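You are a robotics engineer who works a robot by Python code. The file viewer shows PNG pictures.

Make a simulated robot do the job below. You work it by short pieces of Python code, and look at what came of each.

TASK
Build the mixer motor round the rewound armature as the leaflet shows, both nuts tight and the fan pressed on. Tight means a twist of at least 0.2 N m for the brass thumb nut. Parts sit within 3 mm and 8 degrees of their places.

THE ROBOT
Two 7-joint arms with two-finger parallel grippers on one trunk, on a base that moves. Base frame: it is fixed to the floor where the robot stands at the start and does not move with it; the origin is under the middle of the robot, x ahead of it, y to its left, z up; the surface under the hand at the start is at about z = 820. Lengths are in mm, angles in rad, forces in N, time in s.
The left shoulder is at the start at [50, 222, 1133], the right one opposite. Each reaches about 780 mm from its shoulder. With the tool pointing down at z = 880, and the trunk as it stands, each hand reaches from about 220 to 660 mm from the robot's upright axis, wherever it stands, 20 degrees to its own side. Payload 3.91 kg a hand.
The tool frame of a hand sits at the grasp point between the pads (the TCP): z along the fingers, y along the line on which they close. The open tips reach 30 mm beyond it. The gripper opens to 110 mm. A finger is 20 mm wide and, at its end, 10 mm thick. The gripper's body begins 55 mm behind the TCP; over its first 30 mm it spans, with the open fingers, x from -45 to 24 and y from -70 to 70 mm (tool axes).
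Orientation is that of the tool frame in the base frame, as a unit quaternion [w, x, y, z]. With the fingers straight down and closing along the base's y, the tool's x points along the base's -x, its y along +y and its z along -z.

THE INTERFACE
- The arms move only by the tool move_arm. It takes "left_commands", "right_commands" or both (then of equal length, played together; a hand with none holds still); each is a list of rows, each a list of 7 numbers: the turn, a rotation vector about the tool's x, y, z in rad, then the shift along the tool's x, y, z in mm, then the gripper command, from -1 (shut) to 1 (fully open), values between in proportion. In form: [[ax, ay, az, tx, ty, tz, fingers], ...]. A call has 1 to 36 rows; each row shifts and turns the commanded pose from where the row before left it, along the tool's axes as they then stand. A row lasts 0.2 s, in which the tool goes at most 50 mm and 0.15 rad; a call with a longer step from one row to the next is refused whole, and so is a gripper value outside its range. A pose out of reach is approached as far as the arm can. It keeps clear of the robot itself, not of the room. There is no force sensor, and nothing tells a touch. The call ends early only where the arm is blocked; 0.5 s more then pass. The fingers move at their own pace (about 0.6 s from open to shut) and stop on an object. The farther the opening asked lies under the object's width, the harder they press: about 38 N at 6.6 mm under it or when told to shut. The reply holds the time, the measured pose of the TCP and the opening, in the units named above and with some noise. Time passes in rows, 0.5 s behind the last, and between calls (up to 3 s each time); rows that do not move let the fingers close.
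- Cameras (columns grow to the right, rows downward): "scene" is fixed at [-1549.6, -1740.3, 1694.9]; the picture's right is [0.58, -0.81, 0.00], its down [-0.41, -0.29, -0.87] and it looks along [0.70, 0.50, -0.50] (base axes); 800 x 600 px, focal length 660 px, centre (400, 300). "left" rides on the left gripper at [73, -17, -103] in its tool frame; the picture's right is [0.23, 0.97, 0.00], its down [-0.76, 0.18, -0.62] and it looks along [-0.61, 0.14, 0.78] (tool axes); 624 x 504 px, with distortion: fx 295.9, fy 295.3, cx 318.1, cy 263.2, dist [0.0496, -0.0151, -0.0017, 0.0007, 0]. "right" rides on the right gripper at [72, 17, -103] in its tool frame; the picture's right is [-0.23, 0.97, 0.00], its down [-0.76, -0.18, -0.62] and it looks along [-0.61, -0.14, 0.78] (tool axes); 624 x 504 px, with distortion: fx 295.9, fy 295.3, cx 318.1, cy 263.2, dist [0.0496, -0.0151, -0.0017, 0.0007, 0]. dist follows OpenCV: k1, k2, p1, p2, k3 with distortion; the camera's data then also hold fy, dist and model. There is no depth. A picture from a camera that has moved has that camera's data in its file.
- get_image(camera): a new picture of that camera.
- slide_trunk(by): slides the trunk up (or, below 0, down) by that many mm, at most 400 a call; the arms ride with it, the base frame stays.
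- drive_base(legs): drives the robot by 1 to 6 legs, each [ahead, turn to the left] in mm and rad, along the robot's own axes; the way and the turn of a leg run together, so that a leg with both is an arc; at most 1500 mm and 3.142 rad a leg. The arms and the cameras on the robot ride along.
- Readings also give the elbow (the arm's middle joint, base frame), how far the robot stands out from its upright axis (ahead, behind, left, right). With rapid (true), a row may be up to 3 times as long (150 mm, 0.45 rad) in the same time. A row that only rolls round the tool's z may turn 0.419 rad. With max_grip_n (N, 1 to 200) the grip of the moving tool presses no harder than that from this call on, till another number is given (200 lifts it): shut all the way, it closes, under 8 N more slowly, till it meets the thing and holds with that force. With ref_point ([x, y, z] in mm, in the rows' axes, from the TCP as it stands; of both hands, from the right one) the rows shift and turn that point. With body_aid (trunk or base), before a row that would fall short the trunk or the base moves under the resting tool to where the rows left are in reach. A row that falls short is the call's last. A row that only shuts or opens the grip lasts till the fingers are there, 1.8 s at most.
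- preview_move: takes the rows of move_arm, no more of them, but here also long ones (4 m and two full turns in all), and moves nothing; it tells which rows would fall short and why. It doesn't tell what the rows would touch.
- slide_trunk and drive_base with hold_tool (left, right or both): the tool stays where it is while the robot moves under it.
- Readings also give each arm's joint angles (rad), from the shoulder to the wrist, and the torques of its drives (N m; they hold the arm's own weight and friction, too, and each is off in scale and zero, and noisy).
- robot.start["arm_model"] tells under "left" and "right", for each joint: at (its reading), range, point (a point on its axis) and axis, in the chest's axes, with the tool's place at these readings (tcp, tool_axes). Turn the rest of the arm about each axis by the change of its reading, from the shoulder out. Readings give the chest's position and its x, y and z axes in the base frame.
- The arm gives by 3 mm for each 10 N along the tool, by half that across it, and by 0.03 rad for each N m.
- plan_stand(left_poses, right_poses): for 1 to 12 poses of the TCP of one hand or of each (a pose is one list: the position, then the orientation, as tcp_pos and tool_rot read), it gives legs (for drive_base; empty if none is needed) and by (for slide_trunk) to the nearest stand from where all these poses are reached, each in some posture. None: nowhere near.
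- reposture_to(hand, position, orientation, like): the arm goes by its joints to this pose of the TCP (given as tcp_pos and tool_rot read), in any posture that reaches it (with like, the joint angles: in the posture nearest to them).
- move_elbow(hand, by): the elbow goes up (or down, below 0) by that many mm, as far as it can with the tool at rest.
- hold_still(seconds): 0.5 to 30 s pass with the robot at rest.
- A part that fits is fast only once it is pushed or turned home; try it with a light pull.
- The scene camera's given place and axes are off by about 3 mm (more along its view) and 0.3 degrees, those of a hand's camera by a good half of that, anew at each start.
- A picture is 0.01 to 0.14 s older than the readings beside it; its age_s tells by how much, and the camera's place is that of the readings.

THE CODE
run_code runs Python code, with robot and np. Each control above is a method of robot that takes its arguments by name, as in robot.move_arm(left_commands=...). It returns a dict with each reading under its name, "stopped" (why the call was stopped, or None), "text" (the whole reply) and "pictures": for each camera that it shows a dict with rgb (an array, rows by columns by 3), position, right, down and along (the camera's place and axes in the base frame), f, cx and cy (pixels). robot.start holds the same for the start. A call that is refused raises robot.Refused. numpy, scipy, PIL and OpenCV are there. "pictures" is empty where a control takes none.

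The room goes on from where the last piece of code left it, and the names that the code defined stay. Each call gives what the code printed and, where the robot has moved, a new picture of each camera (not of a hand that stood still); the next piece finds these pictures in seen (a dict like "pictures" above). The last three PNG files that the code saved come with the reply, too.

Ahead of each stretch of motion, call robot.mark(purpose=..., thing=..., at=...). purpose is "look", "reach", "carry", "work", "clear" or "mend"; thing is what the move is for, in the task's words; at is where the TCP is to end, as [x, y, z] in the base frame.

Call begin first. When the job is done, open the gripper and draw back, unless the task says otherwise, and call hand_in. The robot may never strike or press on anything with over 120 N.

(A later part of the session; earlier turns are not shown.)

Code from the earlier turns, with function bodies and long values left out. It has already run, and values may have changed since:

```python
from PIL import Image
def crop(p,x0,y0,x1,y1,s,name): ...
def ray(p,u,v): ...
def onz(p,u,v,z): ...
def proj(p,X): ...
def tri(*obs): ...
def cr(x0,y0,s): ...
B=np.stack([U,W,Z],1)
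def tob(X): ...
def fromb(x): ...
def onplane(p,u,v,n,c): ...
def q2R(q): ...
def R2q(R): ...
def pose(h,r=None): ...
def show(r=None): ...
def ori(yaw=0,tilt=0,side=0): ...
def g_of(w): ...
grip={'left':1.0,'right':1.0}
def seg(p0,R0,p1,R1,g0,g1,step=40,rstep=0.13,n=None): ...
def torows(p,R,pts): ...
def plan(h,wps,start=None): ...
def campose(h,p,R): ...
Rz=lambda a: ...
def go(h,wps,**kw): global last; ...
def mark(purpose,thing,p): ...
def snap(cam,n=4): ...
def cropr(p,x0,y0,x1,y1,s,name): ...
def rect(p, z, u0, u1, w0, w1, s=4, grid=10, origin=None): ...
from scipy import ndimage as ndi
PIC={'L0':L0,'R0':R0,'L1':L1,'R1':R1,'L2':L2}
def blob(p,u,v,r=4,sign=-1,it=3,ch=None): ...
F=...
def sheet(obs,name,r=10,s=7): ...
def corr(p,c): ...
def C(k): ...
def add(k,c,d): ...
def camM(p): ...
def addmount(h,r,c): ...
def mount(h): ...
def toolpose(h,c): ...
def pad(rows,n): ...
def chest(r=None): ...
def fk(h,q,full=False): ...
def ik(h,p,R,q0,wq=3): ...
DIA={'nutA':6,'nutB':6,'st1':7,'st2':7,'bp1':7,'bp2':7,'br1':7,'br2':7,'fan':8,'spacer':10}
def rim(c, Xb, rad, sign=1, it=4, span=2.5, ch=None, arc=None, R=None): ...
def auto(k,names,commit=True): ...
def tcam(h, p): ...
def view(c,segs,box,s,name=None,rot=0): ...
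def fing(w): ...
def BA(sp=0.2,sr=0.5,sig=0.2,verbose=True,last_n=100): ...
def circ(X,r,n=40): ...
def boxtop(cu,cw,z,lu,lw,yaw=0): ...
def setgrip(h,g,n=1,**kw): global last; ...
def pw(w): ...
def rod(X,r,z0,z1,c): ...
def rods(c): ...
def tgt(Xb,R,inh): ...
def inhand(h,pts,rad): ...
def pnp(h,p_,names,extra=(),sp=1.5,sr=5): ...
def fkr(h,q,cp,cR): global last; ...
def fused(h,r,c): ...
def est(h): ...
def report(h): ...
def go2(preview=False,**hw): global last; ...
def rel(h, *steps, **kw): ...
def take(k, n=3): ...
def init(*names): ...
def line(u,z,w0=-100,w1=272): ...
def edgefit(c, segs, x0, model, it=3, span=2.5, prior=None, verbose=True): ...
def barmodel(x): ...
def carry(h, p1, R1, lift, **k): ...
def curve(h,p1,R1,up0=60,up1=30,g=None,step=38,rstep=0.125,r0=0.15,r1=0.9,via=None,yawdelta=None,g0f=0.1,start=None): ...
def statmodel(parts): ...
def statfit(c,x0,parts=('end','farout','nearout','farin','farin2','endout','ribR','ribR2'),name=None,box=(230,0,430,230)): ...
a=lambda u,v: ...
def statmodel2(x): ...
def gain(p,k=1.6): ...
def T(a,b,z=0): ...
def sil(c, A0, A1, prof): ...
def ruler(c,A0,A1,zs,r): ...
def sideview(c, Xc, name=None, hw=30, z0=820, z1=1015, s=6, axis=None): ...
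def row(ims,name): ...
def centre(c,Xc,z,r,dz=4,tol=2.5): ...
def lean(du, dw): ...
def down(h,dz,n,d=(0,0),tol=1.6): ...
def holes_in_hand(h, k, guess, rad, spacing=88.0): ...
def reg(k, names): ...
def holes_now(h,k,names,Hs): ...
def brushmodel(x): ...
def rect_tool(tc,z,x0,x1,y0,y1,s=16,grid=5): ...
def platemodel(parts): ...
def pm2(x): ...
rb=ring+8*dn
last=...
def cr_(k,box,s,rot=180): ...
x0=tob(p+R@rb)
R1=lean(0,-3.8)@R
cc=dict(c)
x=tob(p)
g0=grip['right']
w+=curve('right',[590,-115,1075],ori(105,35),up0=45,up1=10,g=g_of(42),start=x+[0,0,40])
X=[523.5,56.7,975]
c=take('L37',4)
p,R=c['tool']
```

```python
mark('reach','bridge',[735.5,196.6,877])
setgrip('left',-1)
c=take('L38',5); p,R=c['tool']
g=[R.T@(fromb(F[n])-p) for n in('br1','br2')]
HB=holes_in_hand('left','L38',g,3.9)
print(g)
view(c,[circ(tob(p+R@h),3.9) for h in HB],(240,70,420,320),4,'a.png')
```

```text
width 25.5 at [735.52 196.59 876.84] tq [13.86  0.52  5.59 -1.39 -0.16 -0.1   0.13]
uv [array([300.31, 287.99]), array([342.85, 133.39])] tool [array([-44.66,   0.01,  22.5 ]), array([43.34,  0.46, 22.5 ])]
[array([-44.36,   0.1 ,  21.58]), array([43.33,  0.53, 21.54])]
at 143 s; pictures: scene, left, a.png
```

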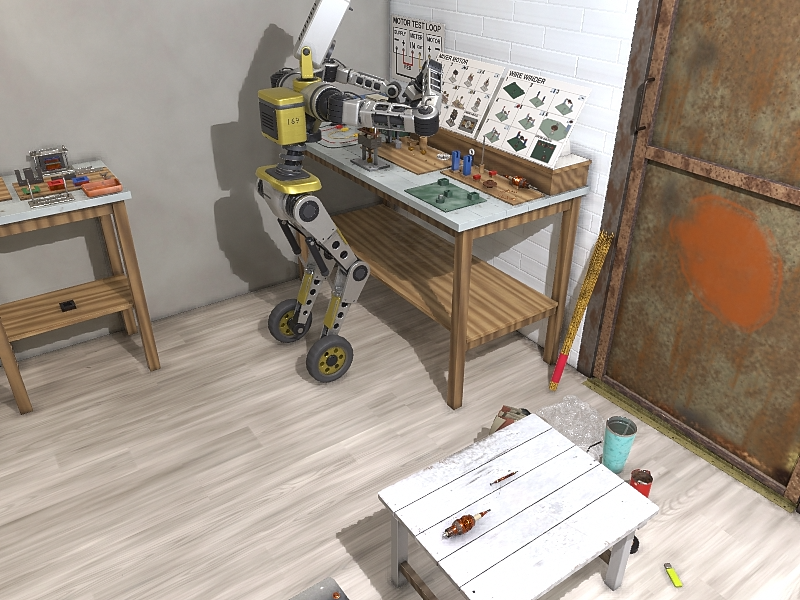

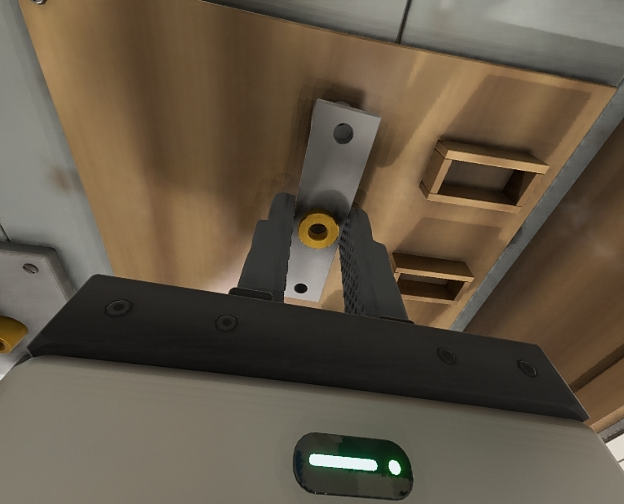

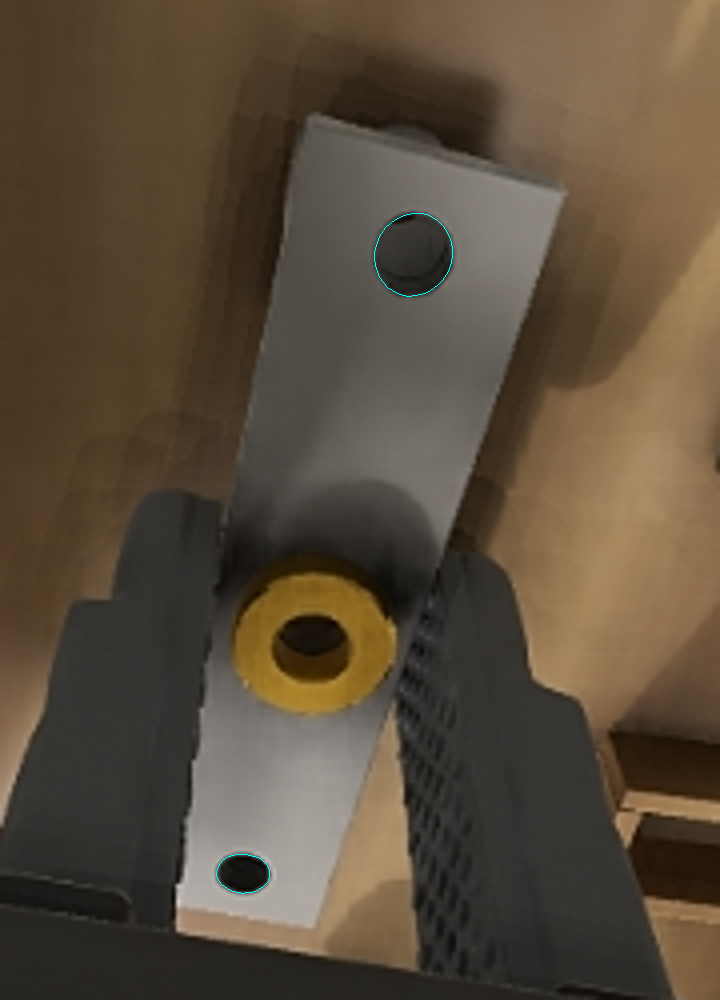

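```python
R1=ori(-90); hc=(HB[0]+HB[1])/2
P=tgt([524.2,55.9,1037],R1,hc); print(P)
mark('carry','bridge',[P[0],P[1],1009.5])
go2(left=carry('left',P,R1,22,up0=260,up1=55))
c=take('L39',5); p,R=c['tool']
Image.fromarray(gain(c,1.2)['rgb']).resize((1248,1008),Image.BICUBIC).save('a.png')
print(list(F))
```

```text
[ 523.96   56.56 1059.5 ]
left at [ 523.57   57.06 1059.27] fk [ 523.66   57.46 1059.6 ] yaw -90.27 lean [0.21 0.12] width 25.5 tq [ 9.69  1.5   5.27 -3.31 -0.21 -0.09  0.05] chz 1134.8 stop None
   n 15 err [-0.4   0.49 -0.22] rot [ 0.12 -0.21 -0.27] q [ 2.04  0.36 -1.63  2.    2.01 -1.5   0.03]
['nutA', 'nutB', 'st1', 'st2', 'bp1', 'bp2', 'br1', 'br2', 'fan', 'spacer', 'sc1', 'sc2', 'sc3', 'sc4', 'bs1', 'bush', 'shR', 'shL', 'tipR', 'tipL', 'c2np', 'c2nm', 'c2fp', 'c2fm', 'c1np', 'c1nm', 'c1fp', 'c1fm', 'atip', 'topL', 'topR']
at 147 s; pictures: scene, left, a.png
```

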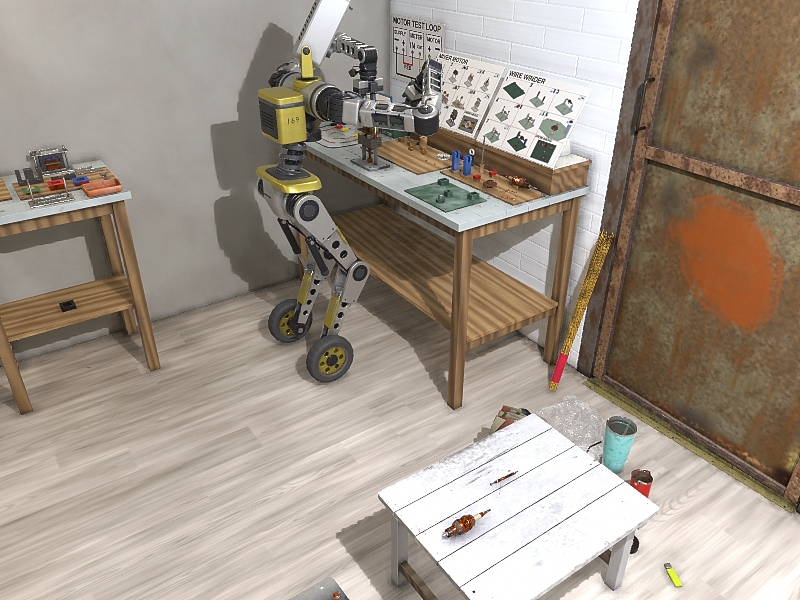

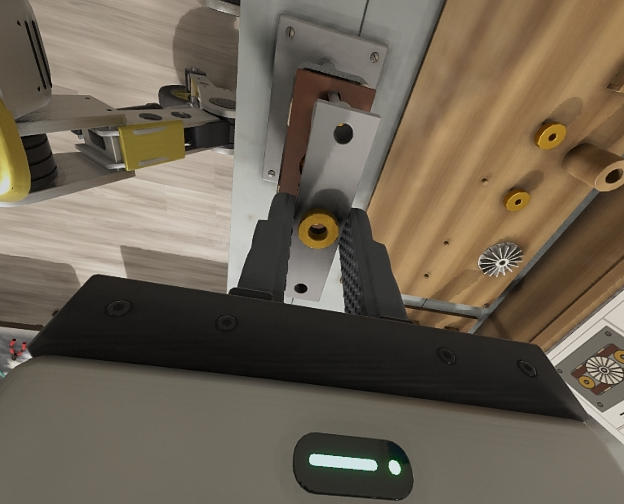

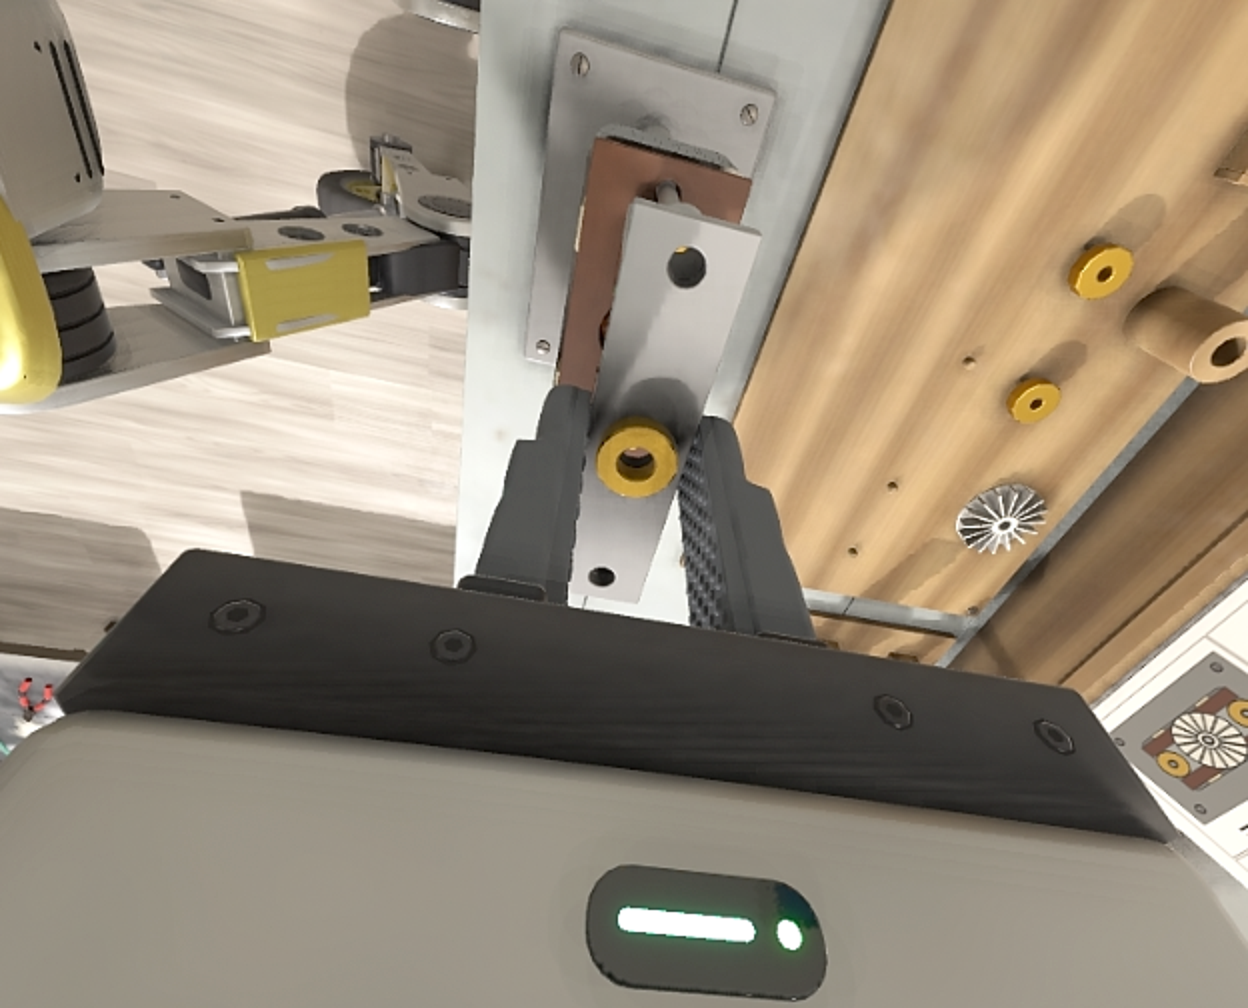

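```python
print({k:F[k].round(1) for k in('sc1','sc2','sc3','sc4','topL','topR','tipL','tipR')})
names=['nutA','nutB','fan','sc1','sc2','sc3','sc4']
c=C('L39')
for n in names: print(n,proj(c,fromb(F[n]))[0], n in DIA)
```

```text
{'sc1': array([484.3,  -6.6, 831.9]), 'sc2': array([484.9, 120.5, 831.7]), 'sc3': array([561.9,  -7.1, 831.8]), 'sc4': array([562.6, 120.1, 831.5]), 'topL': array([ 523.8,  100.2, 1002. ]), 'topR': array([ 524.2,   12.6, 1000.4]), 'tipL': array([523.8, 100.8, 998.8]), 'tipR': array([559.7,  -3.1, 949.5])}
nutA [550.92 135.7 ] True
nutB [517.02 200.45] True
fan [501.41 261.44] True
sc1 [270.88 171.78] True
sc2 [289.28  30.87] True
sc3 [336.33 186.38] True
sc4 [373.71  56.02] True
at 147 s; pictures: none, as the robot has not moved
```

```python
HBb=[h+[0,0,28] for h in HB]
cc,Hn=holes_now('left','L39',['nutA','nutB','fan','sc1','sc2','sc4'],HB+HBb); print(np.array(Hn))
RL=np.array([523.65,100.7,0]); RR=np.array([523.25,12.75,0])
segs=[circ(RL+[0,0,z],3) for z in(958.3,970,985,1001)]+[(circ(Hn[3],7),'red'),(circ(Hn[1],3.9),'red')]
a=view(gain(cc,1.3),segs,(300,60,390,160),9)
cr=take('R67',6)
b=view(gain(cr,1.2),[],(310,170,400,290),7.5)
row([a,b],'a.png')
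row([sideview(gain(cr,1.1),RR+[0,0,1000],z0=975,z1=1045,s=10,hw=20),sideview(gain(cr,1.1),RL+[0,0,1000],z0=975,z1=1045,s=10,hw=20),sideview(gain(cr,1.1),[523.5,56.7,1000],z0=975,z1=1045,s=10,hw=20)],'b.png')
```

```text
pnp shift uwz [ 0.41  0.98 -0.6 ] rot mrad [-0.32 -2.39 -1.71] res [-0.2  0.1  0.  -0.1  0.1 -0.  -0.1  0.3  0.2 -0.2 -0.   0. ]
[[ 523.49   13.31 1036.15]
 [ 524.37  101.3  1036.25]
 [ 523.51   13.34 1008.15]
 [ 524.4   101.33 1008.25]]
at 147 s; pictures: a.png, b.png
```

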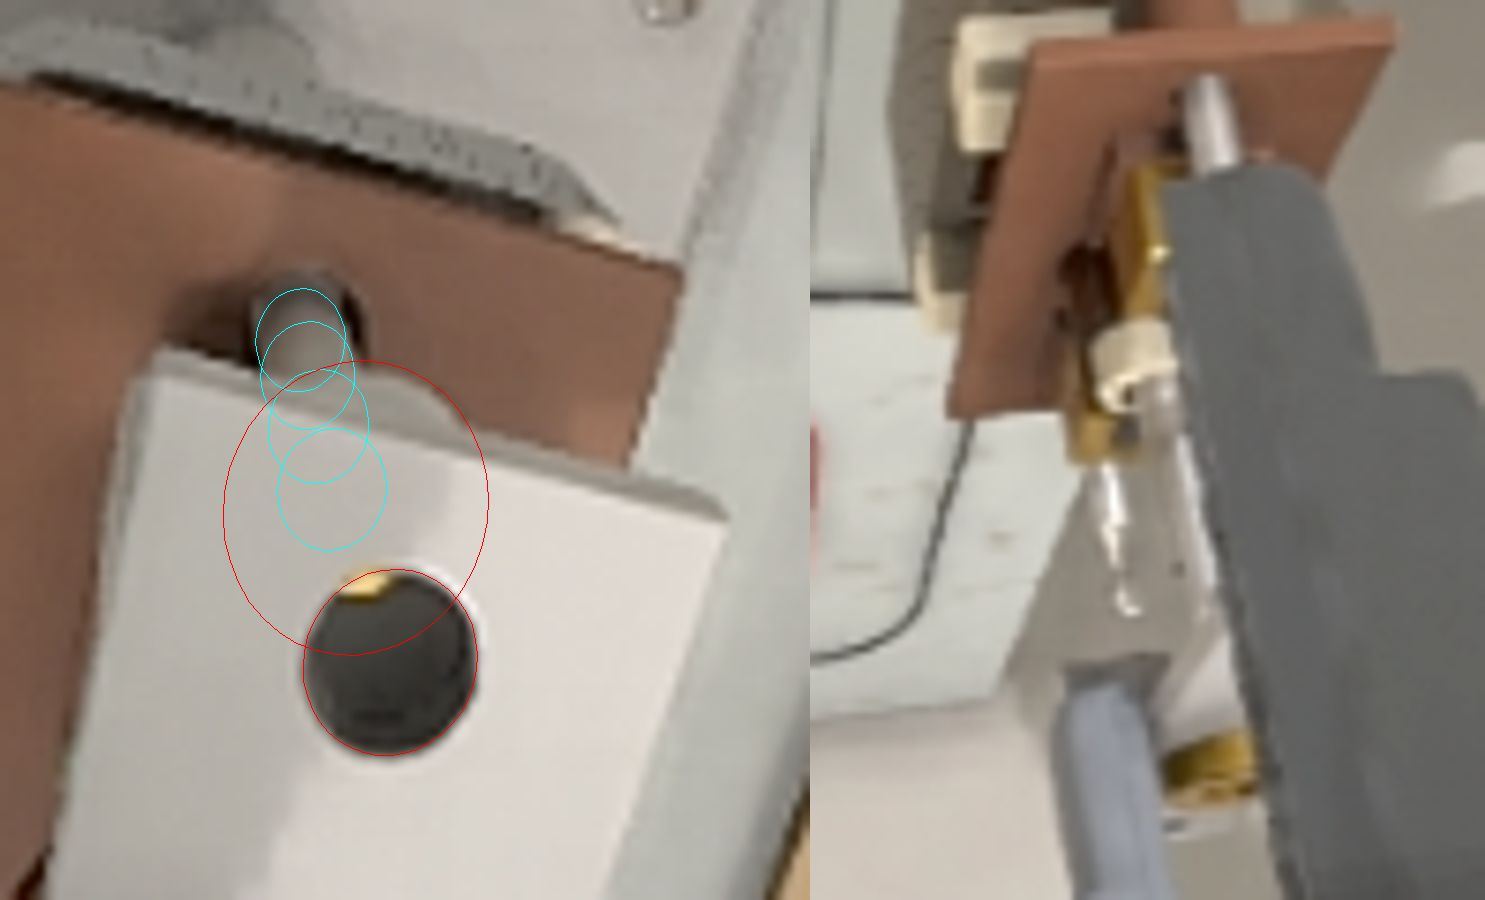

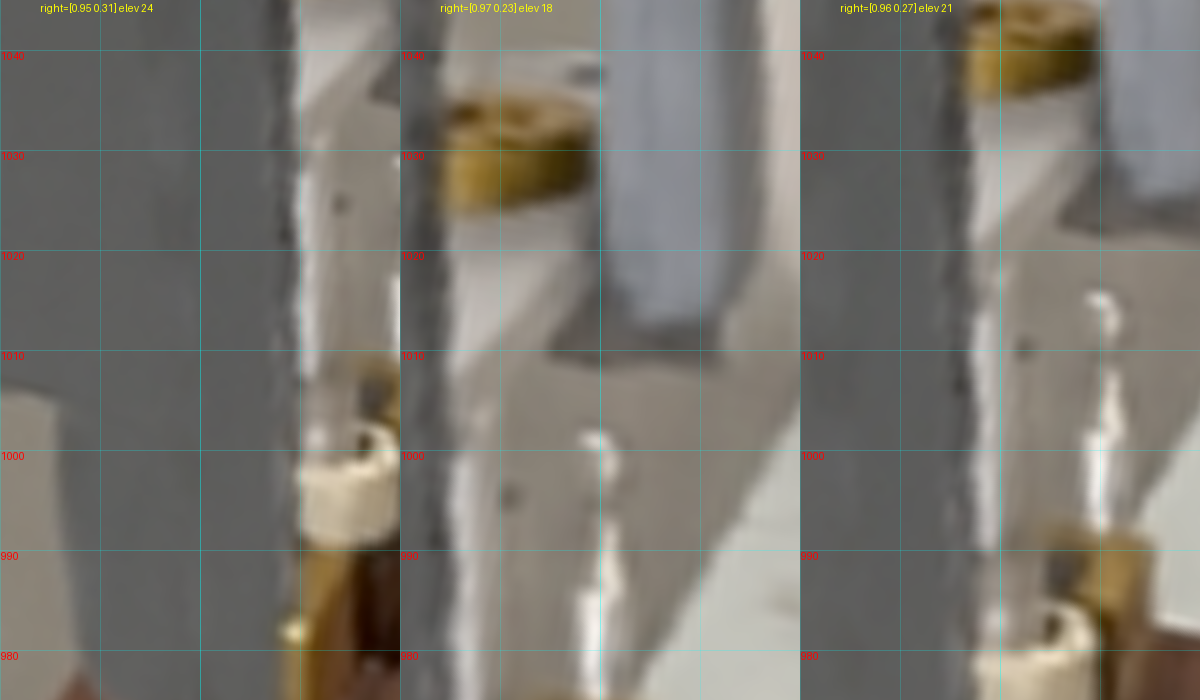

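```python
z0=tob(est('left')[0])[2]
rel('left',((-0.35,-0.4,-5),2,0.3),((0,0,-7),2))
z1=tob(est('left')[0])[2]; print(z0-z1)
if z0-z1>10.5:
    ok=down('left',14.5,4); print(ok)
c=take('L40',4)
crop(gain(c,1.3),250,70,410,320,4,'a.png')
```

```text
left at [ 524.35   56.28 1046.67] fk [ 523.63   56.31 1047.05] yaw -89.74 lean [0.15 0.09] width 25.5 tq [ 9.28  0.79  5.4  -3.68 -0.17  0.01  0.08] chz 1134.8 stop None
   n 4 err [ 1.13 -0.38 -0.6 ] rot [-0.04  0.07  0.24] q [ 2.02  0.36 -1.65  2.01  1.99 -1.47  0.05]
12.610734417810136
left at [ 523.5    56.62 1032.95] fk [ 523.1    56.38 1033.1 ] yaw -89.75 lean [0.17 0.13] width 25.5 tq [ 9.83  1.29  5.3  -3.4  -0.12 -0.14  0.05] chz 1134.8 stop None
   n 4 err [-0.85  0.35  0.79] rot [ 0.04 -0.02 -0.02] q [ 2.    0.36 -1.67  2.03  1.95 -1.45  0.06]
True
at 149 s; pictures: scene, left, a.png
```

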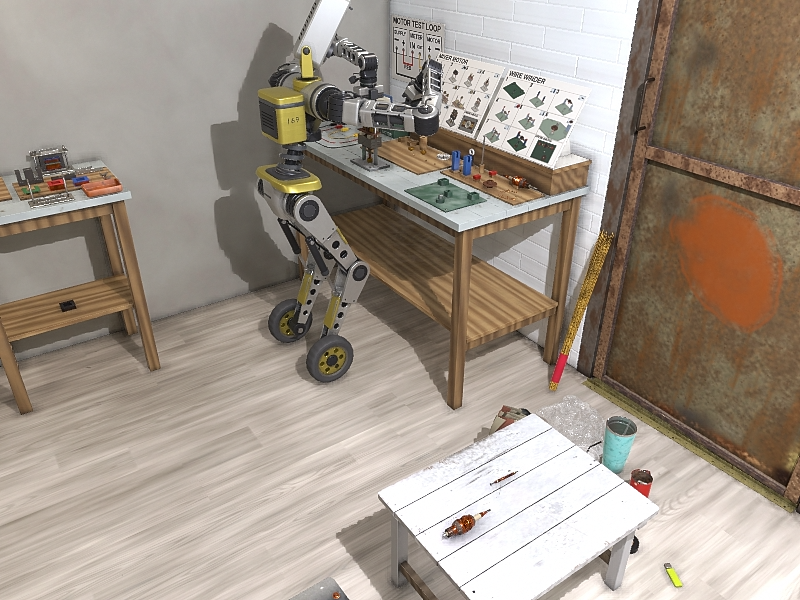

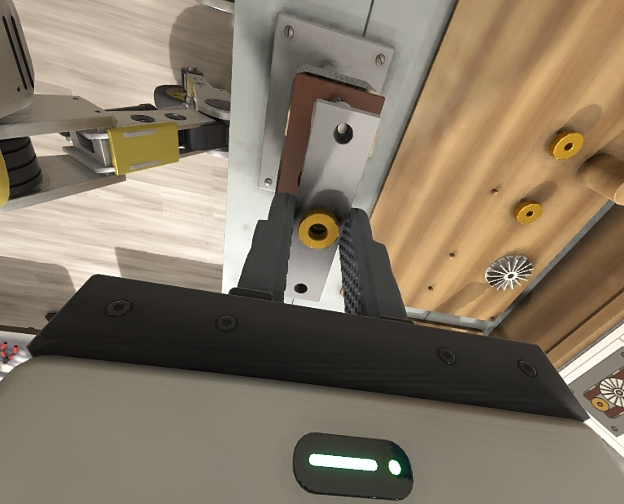

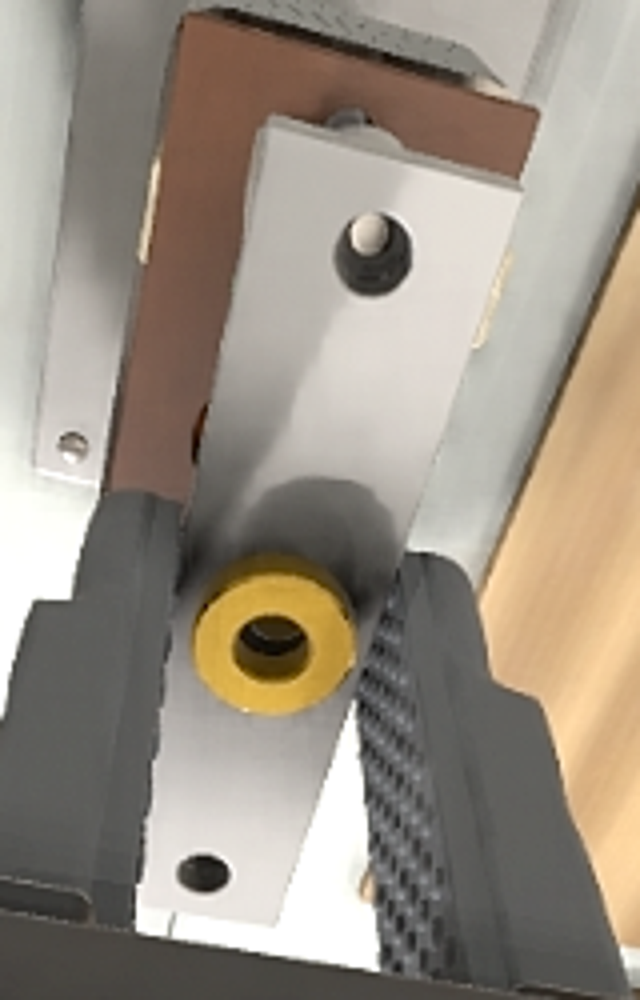

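```python
ok=down('left',9,2); print(ok)
if ok: rel('left',((0,0,-11),2),((0,0,-4.8),3))
c=take('L41',4)
crop(gain(c,1.3),250,70,410,320,4,'a.png')
cr=take('R68',6); crop(gain(cr,1.2),310,160,400,290,7,'b.png')
```

```text
left at [ 523.06   56.24 1023.81] fk [ 523.14   55.92 1023.73] yaw -89.81 lean [0.15 0.07] width 25.5 tq [ 9.56  0.32  5.25 -3.16 -0.29  0.    0.13] chz 1133.4 stop None
   n 2 err [-0.43 -0.39 -0.14] rot [-0.05  0.02 -0.06] q [ 2.    0.35 -1.7   2.04  1.94 -1.42  0.06]
True
left at [ 523.62   56.29 1009.9 ] fk [ 523.64   55.8  1010.47] yaw -89.75 lean [ 0.17 -0.35] width 25.5 tq [ 8.3   0.87  4.54 -2.09 -0.35 -0.01  0.14] chz 1133.4 stop None
   n 5 err [0.56 0.06 1.89] rot [-0.42 -0.03  0.06] q [ 1.97  0.35 -1.72  2.05  1.9  -1.4   0.07]
at 151 s; pictures: scene, left, a.png, b.png
```

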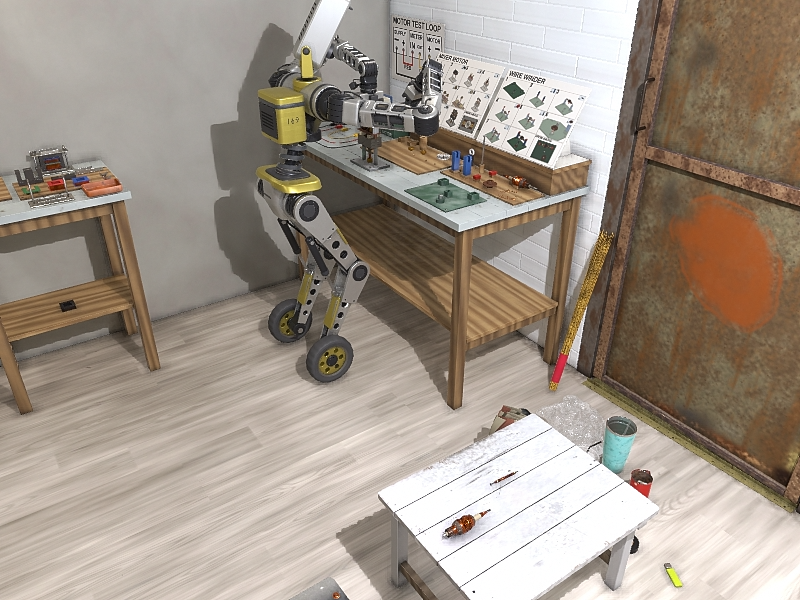

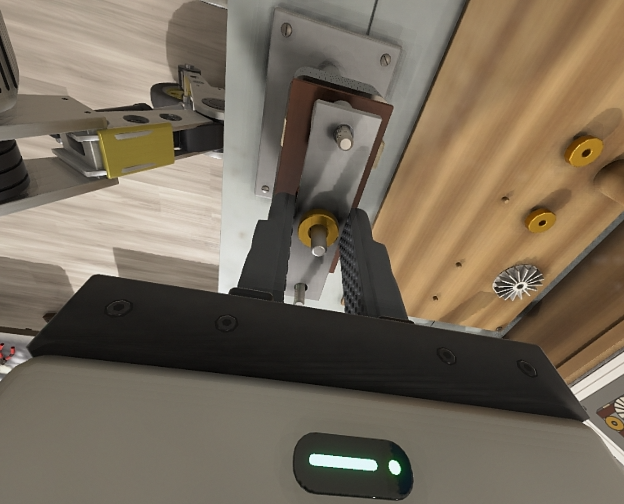

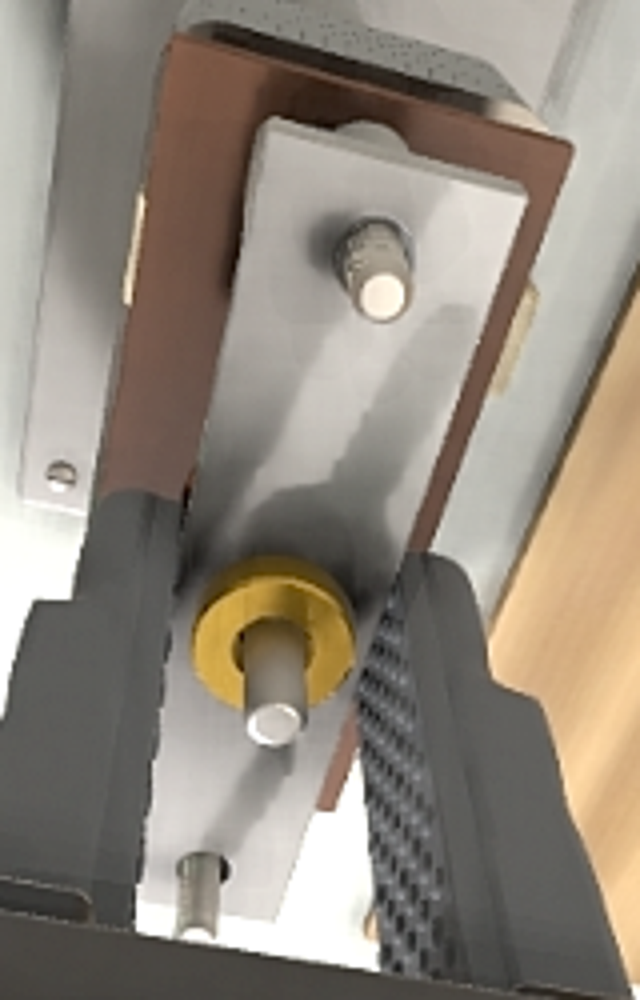

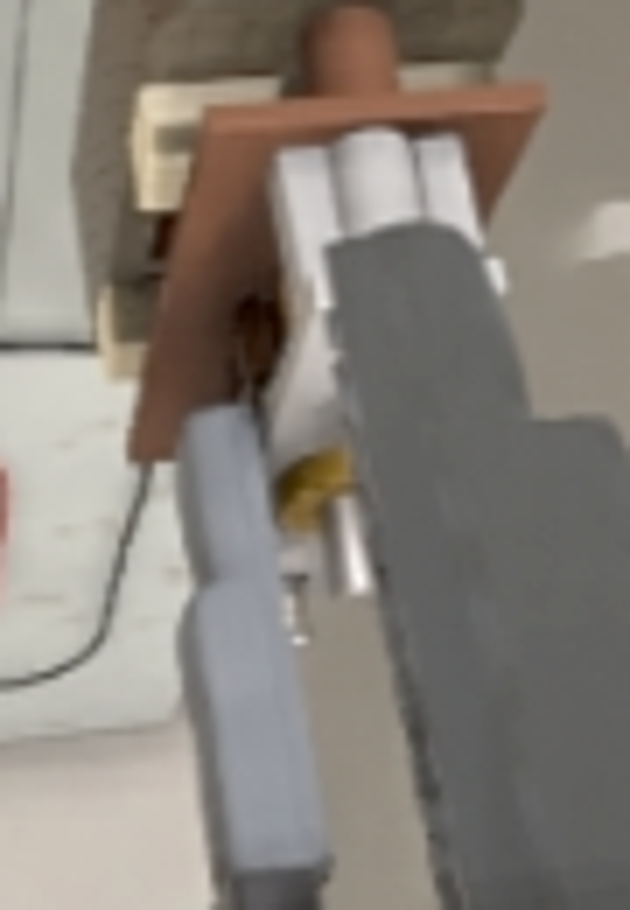

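```python
mark('clear','bridge',[523.6,56.3,1050])
p,R=est('left'); x=tob(p)
w=[dict(p=x+[0,0,1.8],R=R,g=g_of(40),n=2),dict(p=x+[0,0,16],R=R,n=1),dict(p=x+[0,0,42],R=R,n=1)]
P=[759.4,95.2,893]
mark('reach','thumb nut',[759.4,95.2,861.5])
g0=grip['left']; grip['left']=g_of(40)
w+=curve('left',P,ori(-10),up0=45,up1=190,g=g_of(42),start=x+[0,0,42]); grip['left']=g0
go2(left=w)
c=take('L42',5); p,R=c['tool']; o=auto('L42',['nutA'],commit=False)
a=rect(gain(c,1.2),841.3,730,790,65,125,14,10); cr=take('R69',6)
a.save('a.png')
sideview(gain(cr,1.2),[523.65,100.7,990],z0=950,z1=1020,s=10,hw=30).save('b.png')
```

```text
left at [760.5   95.49 891.22] fk [760.32  95.77 891.24] yaw -10.44 lean [0.02 0.3 ] width 41.5 tq [14.54  0.1   4.89 -2.78 -0.21  0.03  0.17] chz 1131.4 stop None
   n 21 err [ 1.1   0.29 -1.78] rot [ 0.3  -0.02 -0.44] q [ 1.67  0.15 -1.97  1.04  1.86 -1.3   0.64]
L42 nutA [761.82  95.36 841.28] dia 7.12 0.2
at 156 s; pictures: scene, left, a.png, b.png
```

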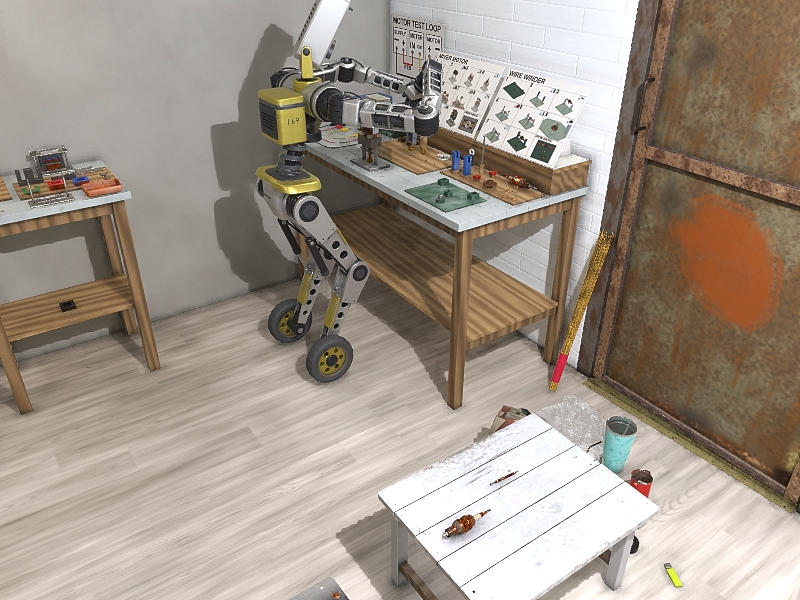

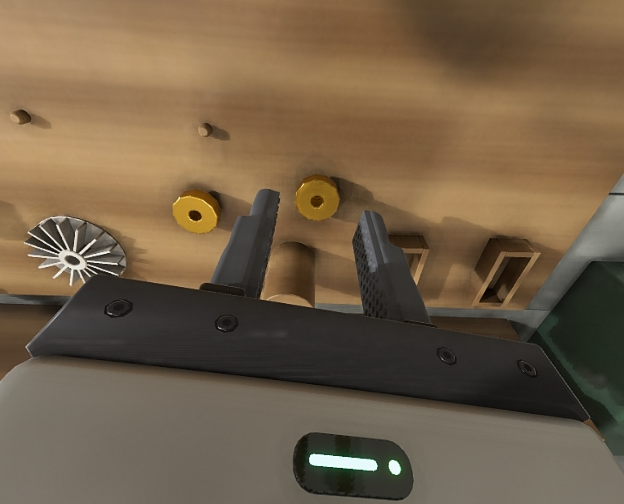

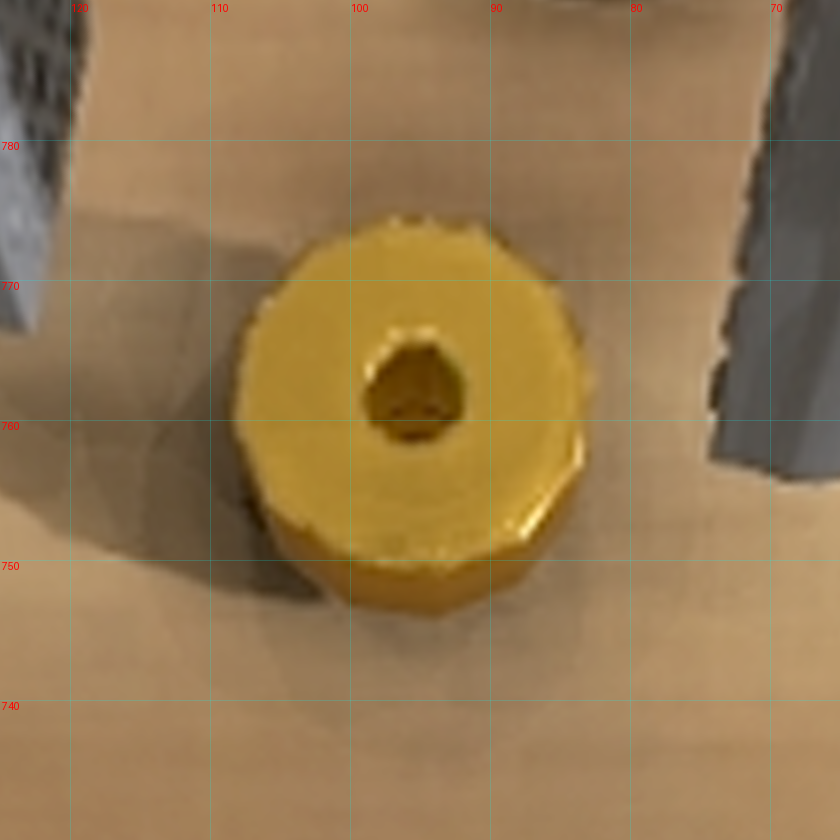

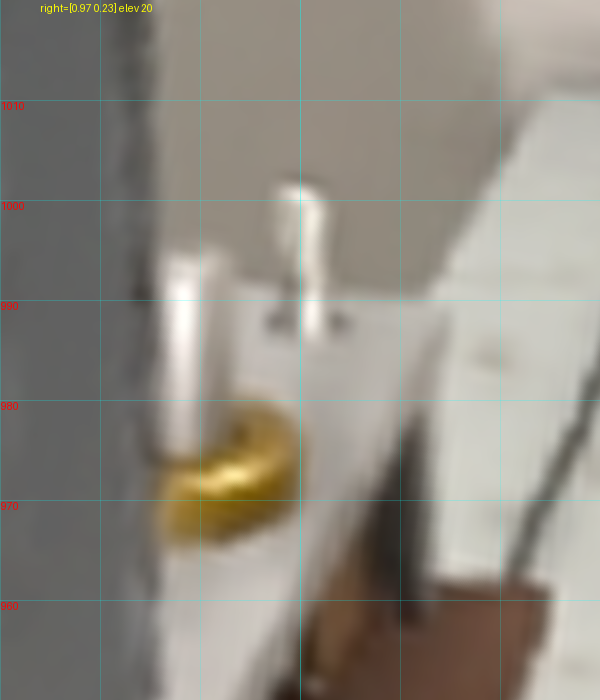

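```python
cr=C('R69')
ims=[sideview(gain(cr,1.3),F['nutB'],z0=815,z1=860,s=12,hw=20)]
for k in ('L41','R65'):
    ims.append(sideview(gain(C(k),1.2),F['nutB'],z0=815,z1=860,s=12,hw=20))
row(ims,'a.png')
o=auto('L42',['nutA','nutB','fan'],commit=False)
c=C('L42'); X=np.array([761.8,95.4,841.3]); a=np.radians(np.arange(0,360,2.)); rs=np.arange(10,15,0.05)
Pn=(X+rs[None,:,None]*np.stack([np.cos(a),np.sin(a),0*a],1)[:,None,:]).reshape(-1,3)@B.T; q=proj(c,Pn)
im=np.stack([ndi.map_coordinates(c['rgb'][...,k].astype(float),[q[:,1],q[:,0]],order=3).reshape(len(a),-1) for k in range(3)],-1)
g=np.linalg.norm(ndi.gaussian_filter1d(im,5,axis=1,order=1),axis=2); r=rs[g.argmax(1)]
for n in (1,2,6,8,10,12,16):
    z=(r*np.exp(-1j*n*a)).mean(); print(n,round(2*abs(z),2),round(-np.degrees(np.angle(z))/n,1))
print(r.mean())
```

```text
L42 nutA [761.82  95.36 841.28] dia 7.12 0.2
L42 nutB [774.41  24.5  841.17] dia 7.15 0.1
L42 fan [813.14 -61.83 839.  ] dia 8.24 0.19
1 0.24 138.0
2 0.1 69.4
6 0.05 3.1
8 0.06 -12.9
10 0.07 -11.7
12 0.19 7.0
16 0.02 -11.2
12.417500000000034
at 156 s; pictures: a.png
```

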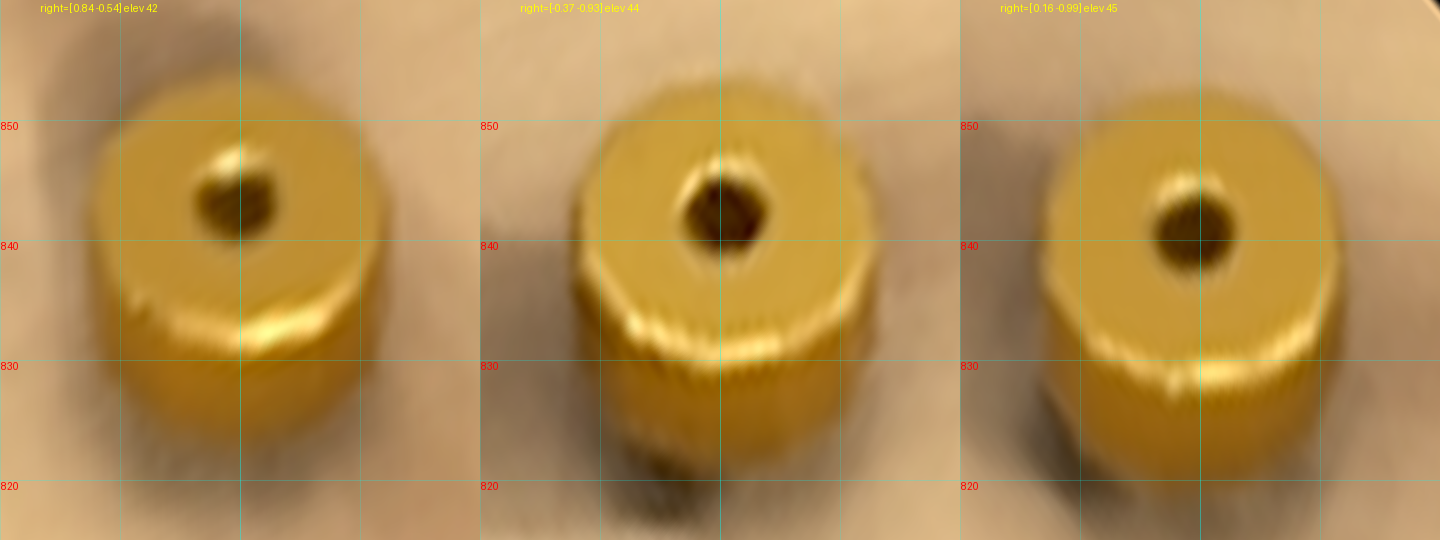

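```python
go2(left=[dict(p=[761.5,95.3,872],R=ori(-8),n=2),dict(p=[761.5,95.3,861.5],R=ori(-8),n=2)])
c=take('L43',5); p,R=c['tool']
def nutfit(k,X0):
    c=C(k); p,R=PIC[k]['tool']; uv,X,r,e=rim(c,X0,3.5); t=R.T@(fromb(X)-p); print('hole',X,'dia',round(2*r,2),round(e,2),'tool',t); return X,t
X,t=nutfit('L43',[761.8,95.3,841.3])
rect(gain(c,1.2),841.3,735,790,65,125,14,10).save('a.png')
```

```text
left at [760.75  96.57 860.36] fk [761.2   96.74 860.46] yaw -7.54 lean [-0.04  0.26] width 41.5 tq [14.21 -0.22  4.81 -2.77 -0.19  0.04  0.17] chz 1129.6 stop None
   n 4 err [-0.75  1.27 -1.14] rot [0.26 0.04 0.46] q [ 1.63  0.14 -2.01  1.    1.86 -1.25  0.68]
hole [760.83  96.41 841.3 ] dia 7.47 0.1 tool [-0.13 -0.23 19.06]
at 157 s; pictures: scene, left, a.png
```

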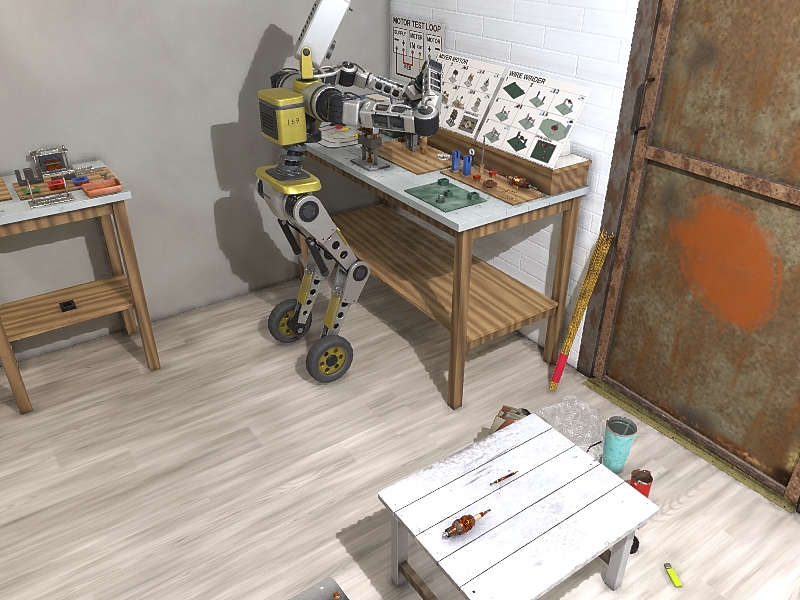

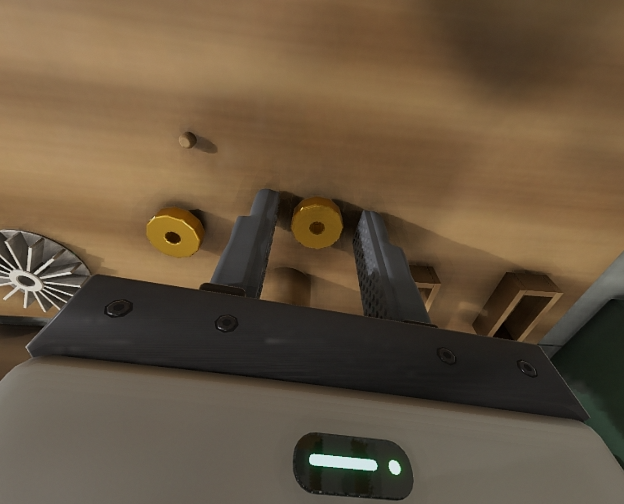

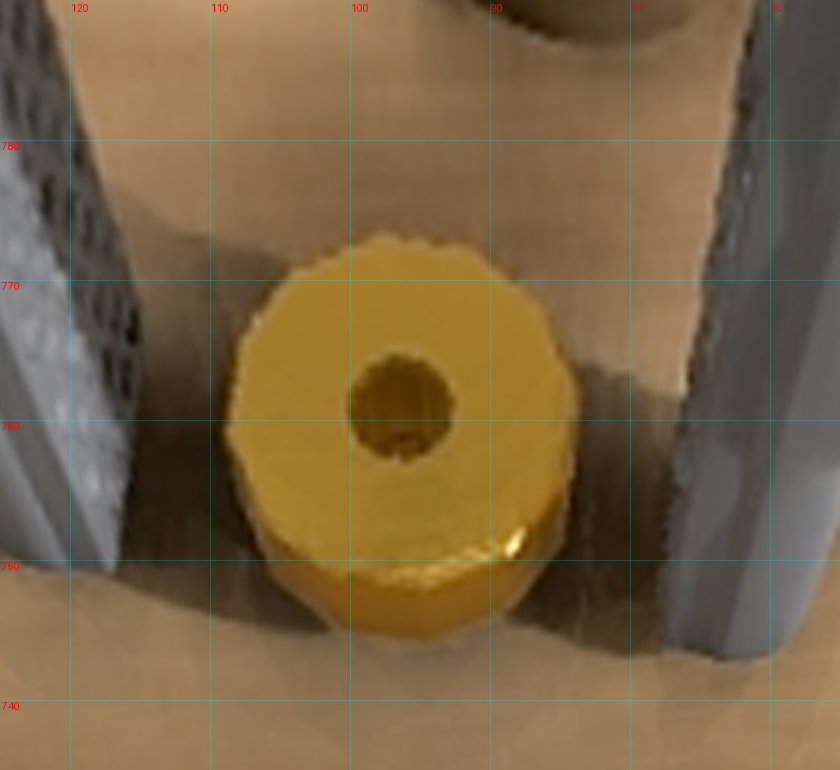

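```python
setgrip('left',-1)
c=take('L44',4); X,nutT=nutfit('L44',[760.8,96.4,841.3])
mark('carry','thumb nut',[523.7,100.7,1030])
R1=ori(68); P=tgt([524.0,100.6,1030.5],R1,nutT); print(P)
go2(left=carry('left',P,R1,18,up0=250,up1=40))
c=take('L45',5)
Image.fromarray(gain(c,1.2)['rgb']).resize((1248,1008),Image.BICUBIC).save('a.png')
print([l for l in last['text'].split('\n') if 'allow' in l])
```

```text
width 23.8 at [760.58  96.56 860.04] tq [14.49  0.29  4.94 -2.25 -0.16 -0.01  0.09]
hole [760.63  96.85 841.3 ] dia 7.41 0.1 tool [-0.04  0.21 18.74]
[ 524.18  100.48 1049.24]
left at [ 524.35  100.67 1050.55] fk [ 524.58  100.69 1050.58] yaw 67.65 lean [ 0.02 -0.13] width 23.8 tq [ 8.48  0.28  4.68 -4.24 -0.25 -0.01  0.08] chz 1133.8 stop None
   n 18 err [0.17 0.19 1.31] rot [-0.13 -0.02 -0.35] q [ 2.35  0.45 -1.98  2.1   2.19 -1.24  2.58]
["left joints allow a turn about the tool's z of: [5.76, -0.873]"]
at 162 s; pictures: scene, left, a.png
```

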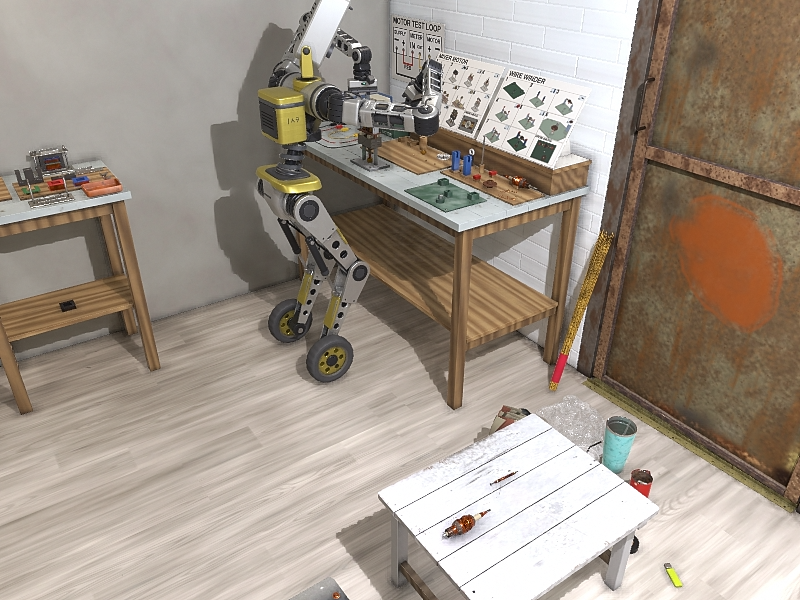

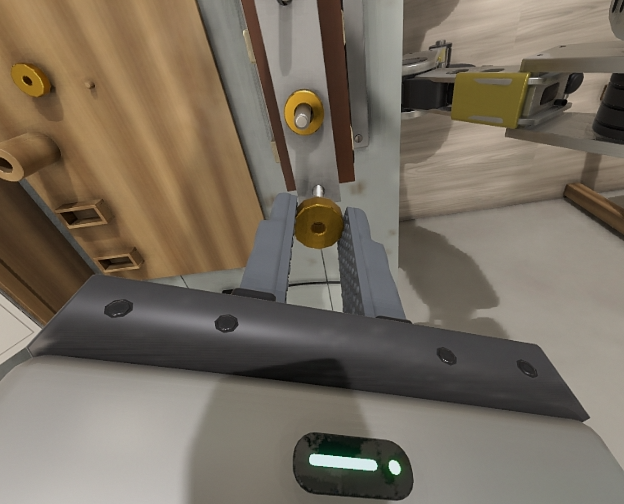

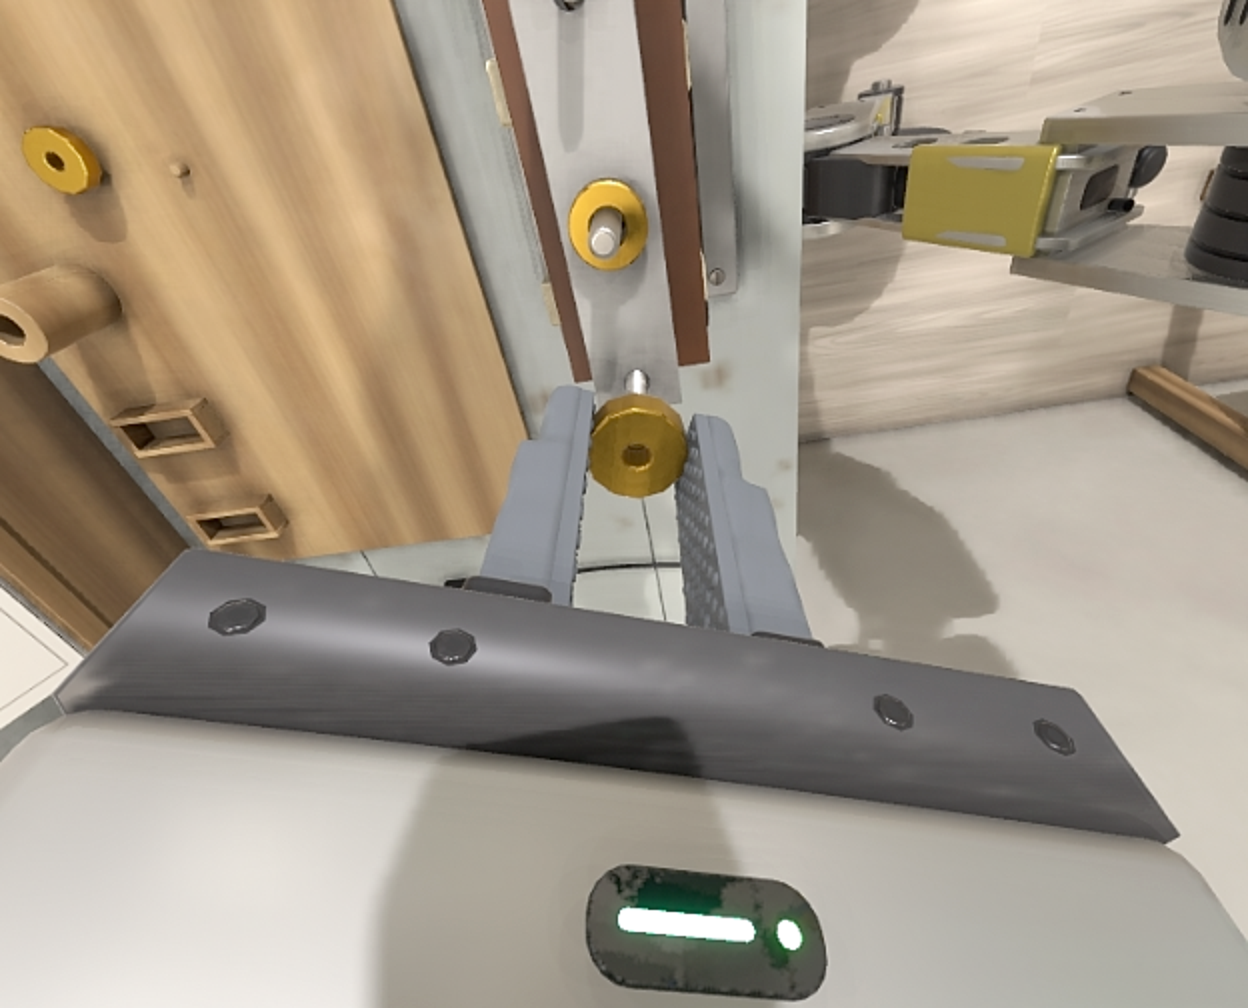

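```python
c=C('L45'); p,R=PIC['L45']['tool']; N=tob(p+R@nutT); print('nut top',N)
print('bush',rim(c,[523.6,56.7,993.3],10)[1:]); print('shaft',rim(c,[523.6,56.7,1009.5],2.8)[1:])
print('rod',centre(c,N,992,3,dz=3,tol=1.5))
a=rect(gain(c,1.0),987.3,505,543,40,120,16,2)
ax=lambda z:np.array([N[0],N[1],z])
b=view(c,[circ(ax(z),3) for z in(987.3,994,1001)]+[(circ(ax(987.3),3.9),'red')],(300,172,340,212),20)
a.save('a.png'); b.save('b.png')
cr=take('R70',6); sideview(gain(cr,1.2),[523.65,100.7,1000],z0=975,z1=1045,s=10,hw=30).save('c.png')
```

```text
nut top [ 524.18  100.74 1031.81]
bush (array([524.14,  57.85, 993.3 ]), np.float64(10.31393911072406), np.float64(0.2347519093435997))
shaft (array([ 523.76,   57.96, 1009.5 ]), np.float64(2.7500510136961593), np.float64(0.6041971106855922))
rod (np.float64(0.12499999999997646), np.float64(5.54999999999998), array([ 0.99, -0.16,  0.  ]))
at 162 s; pictures: a.png, b.png, c.png
```

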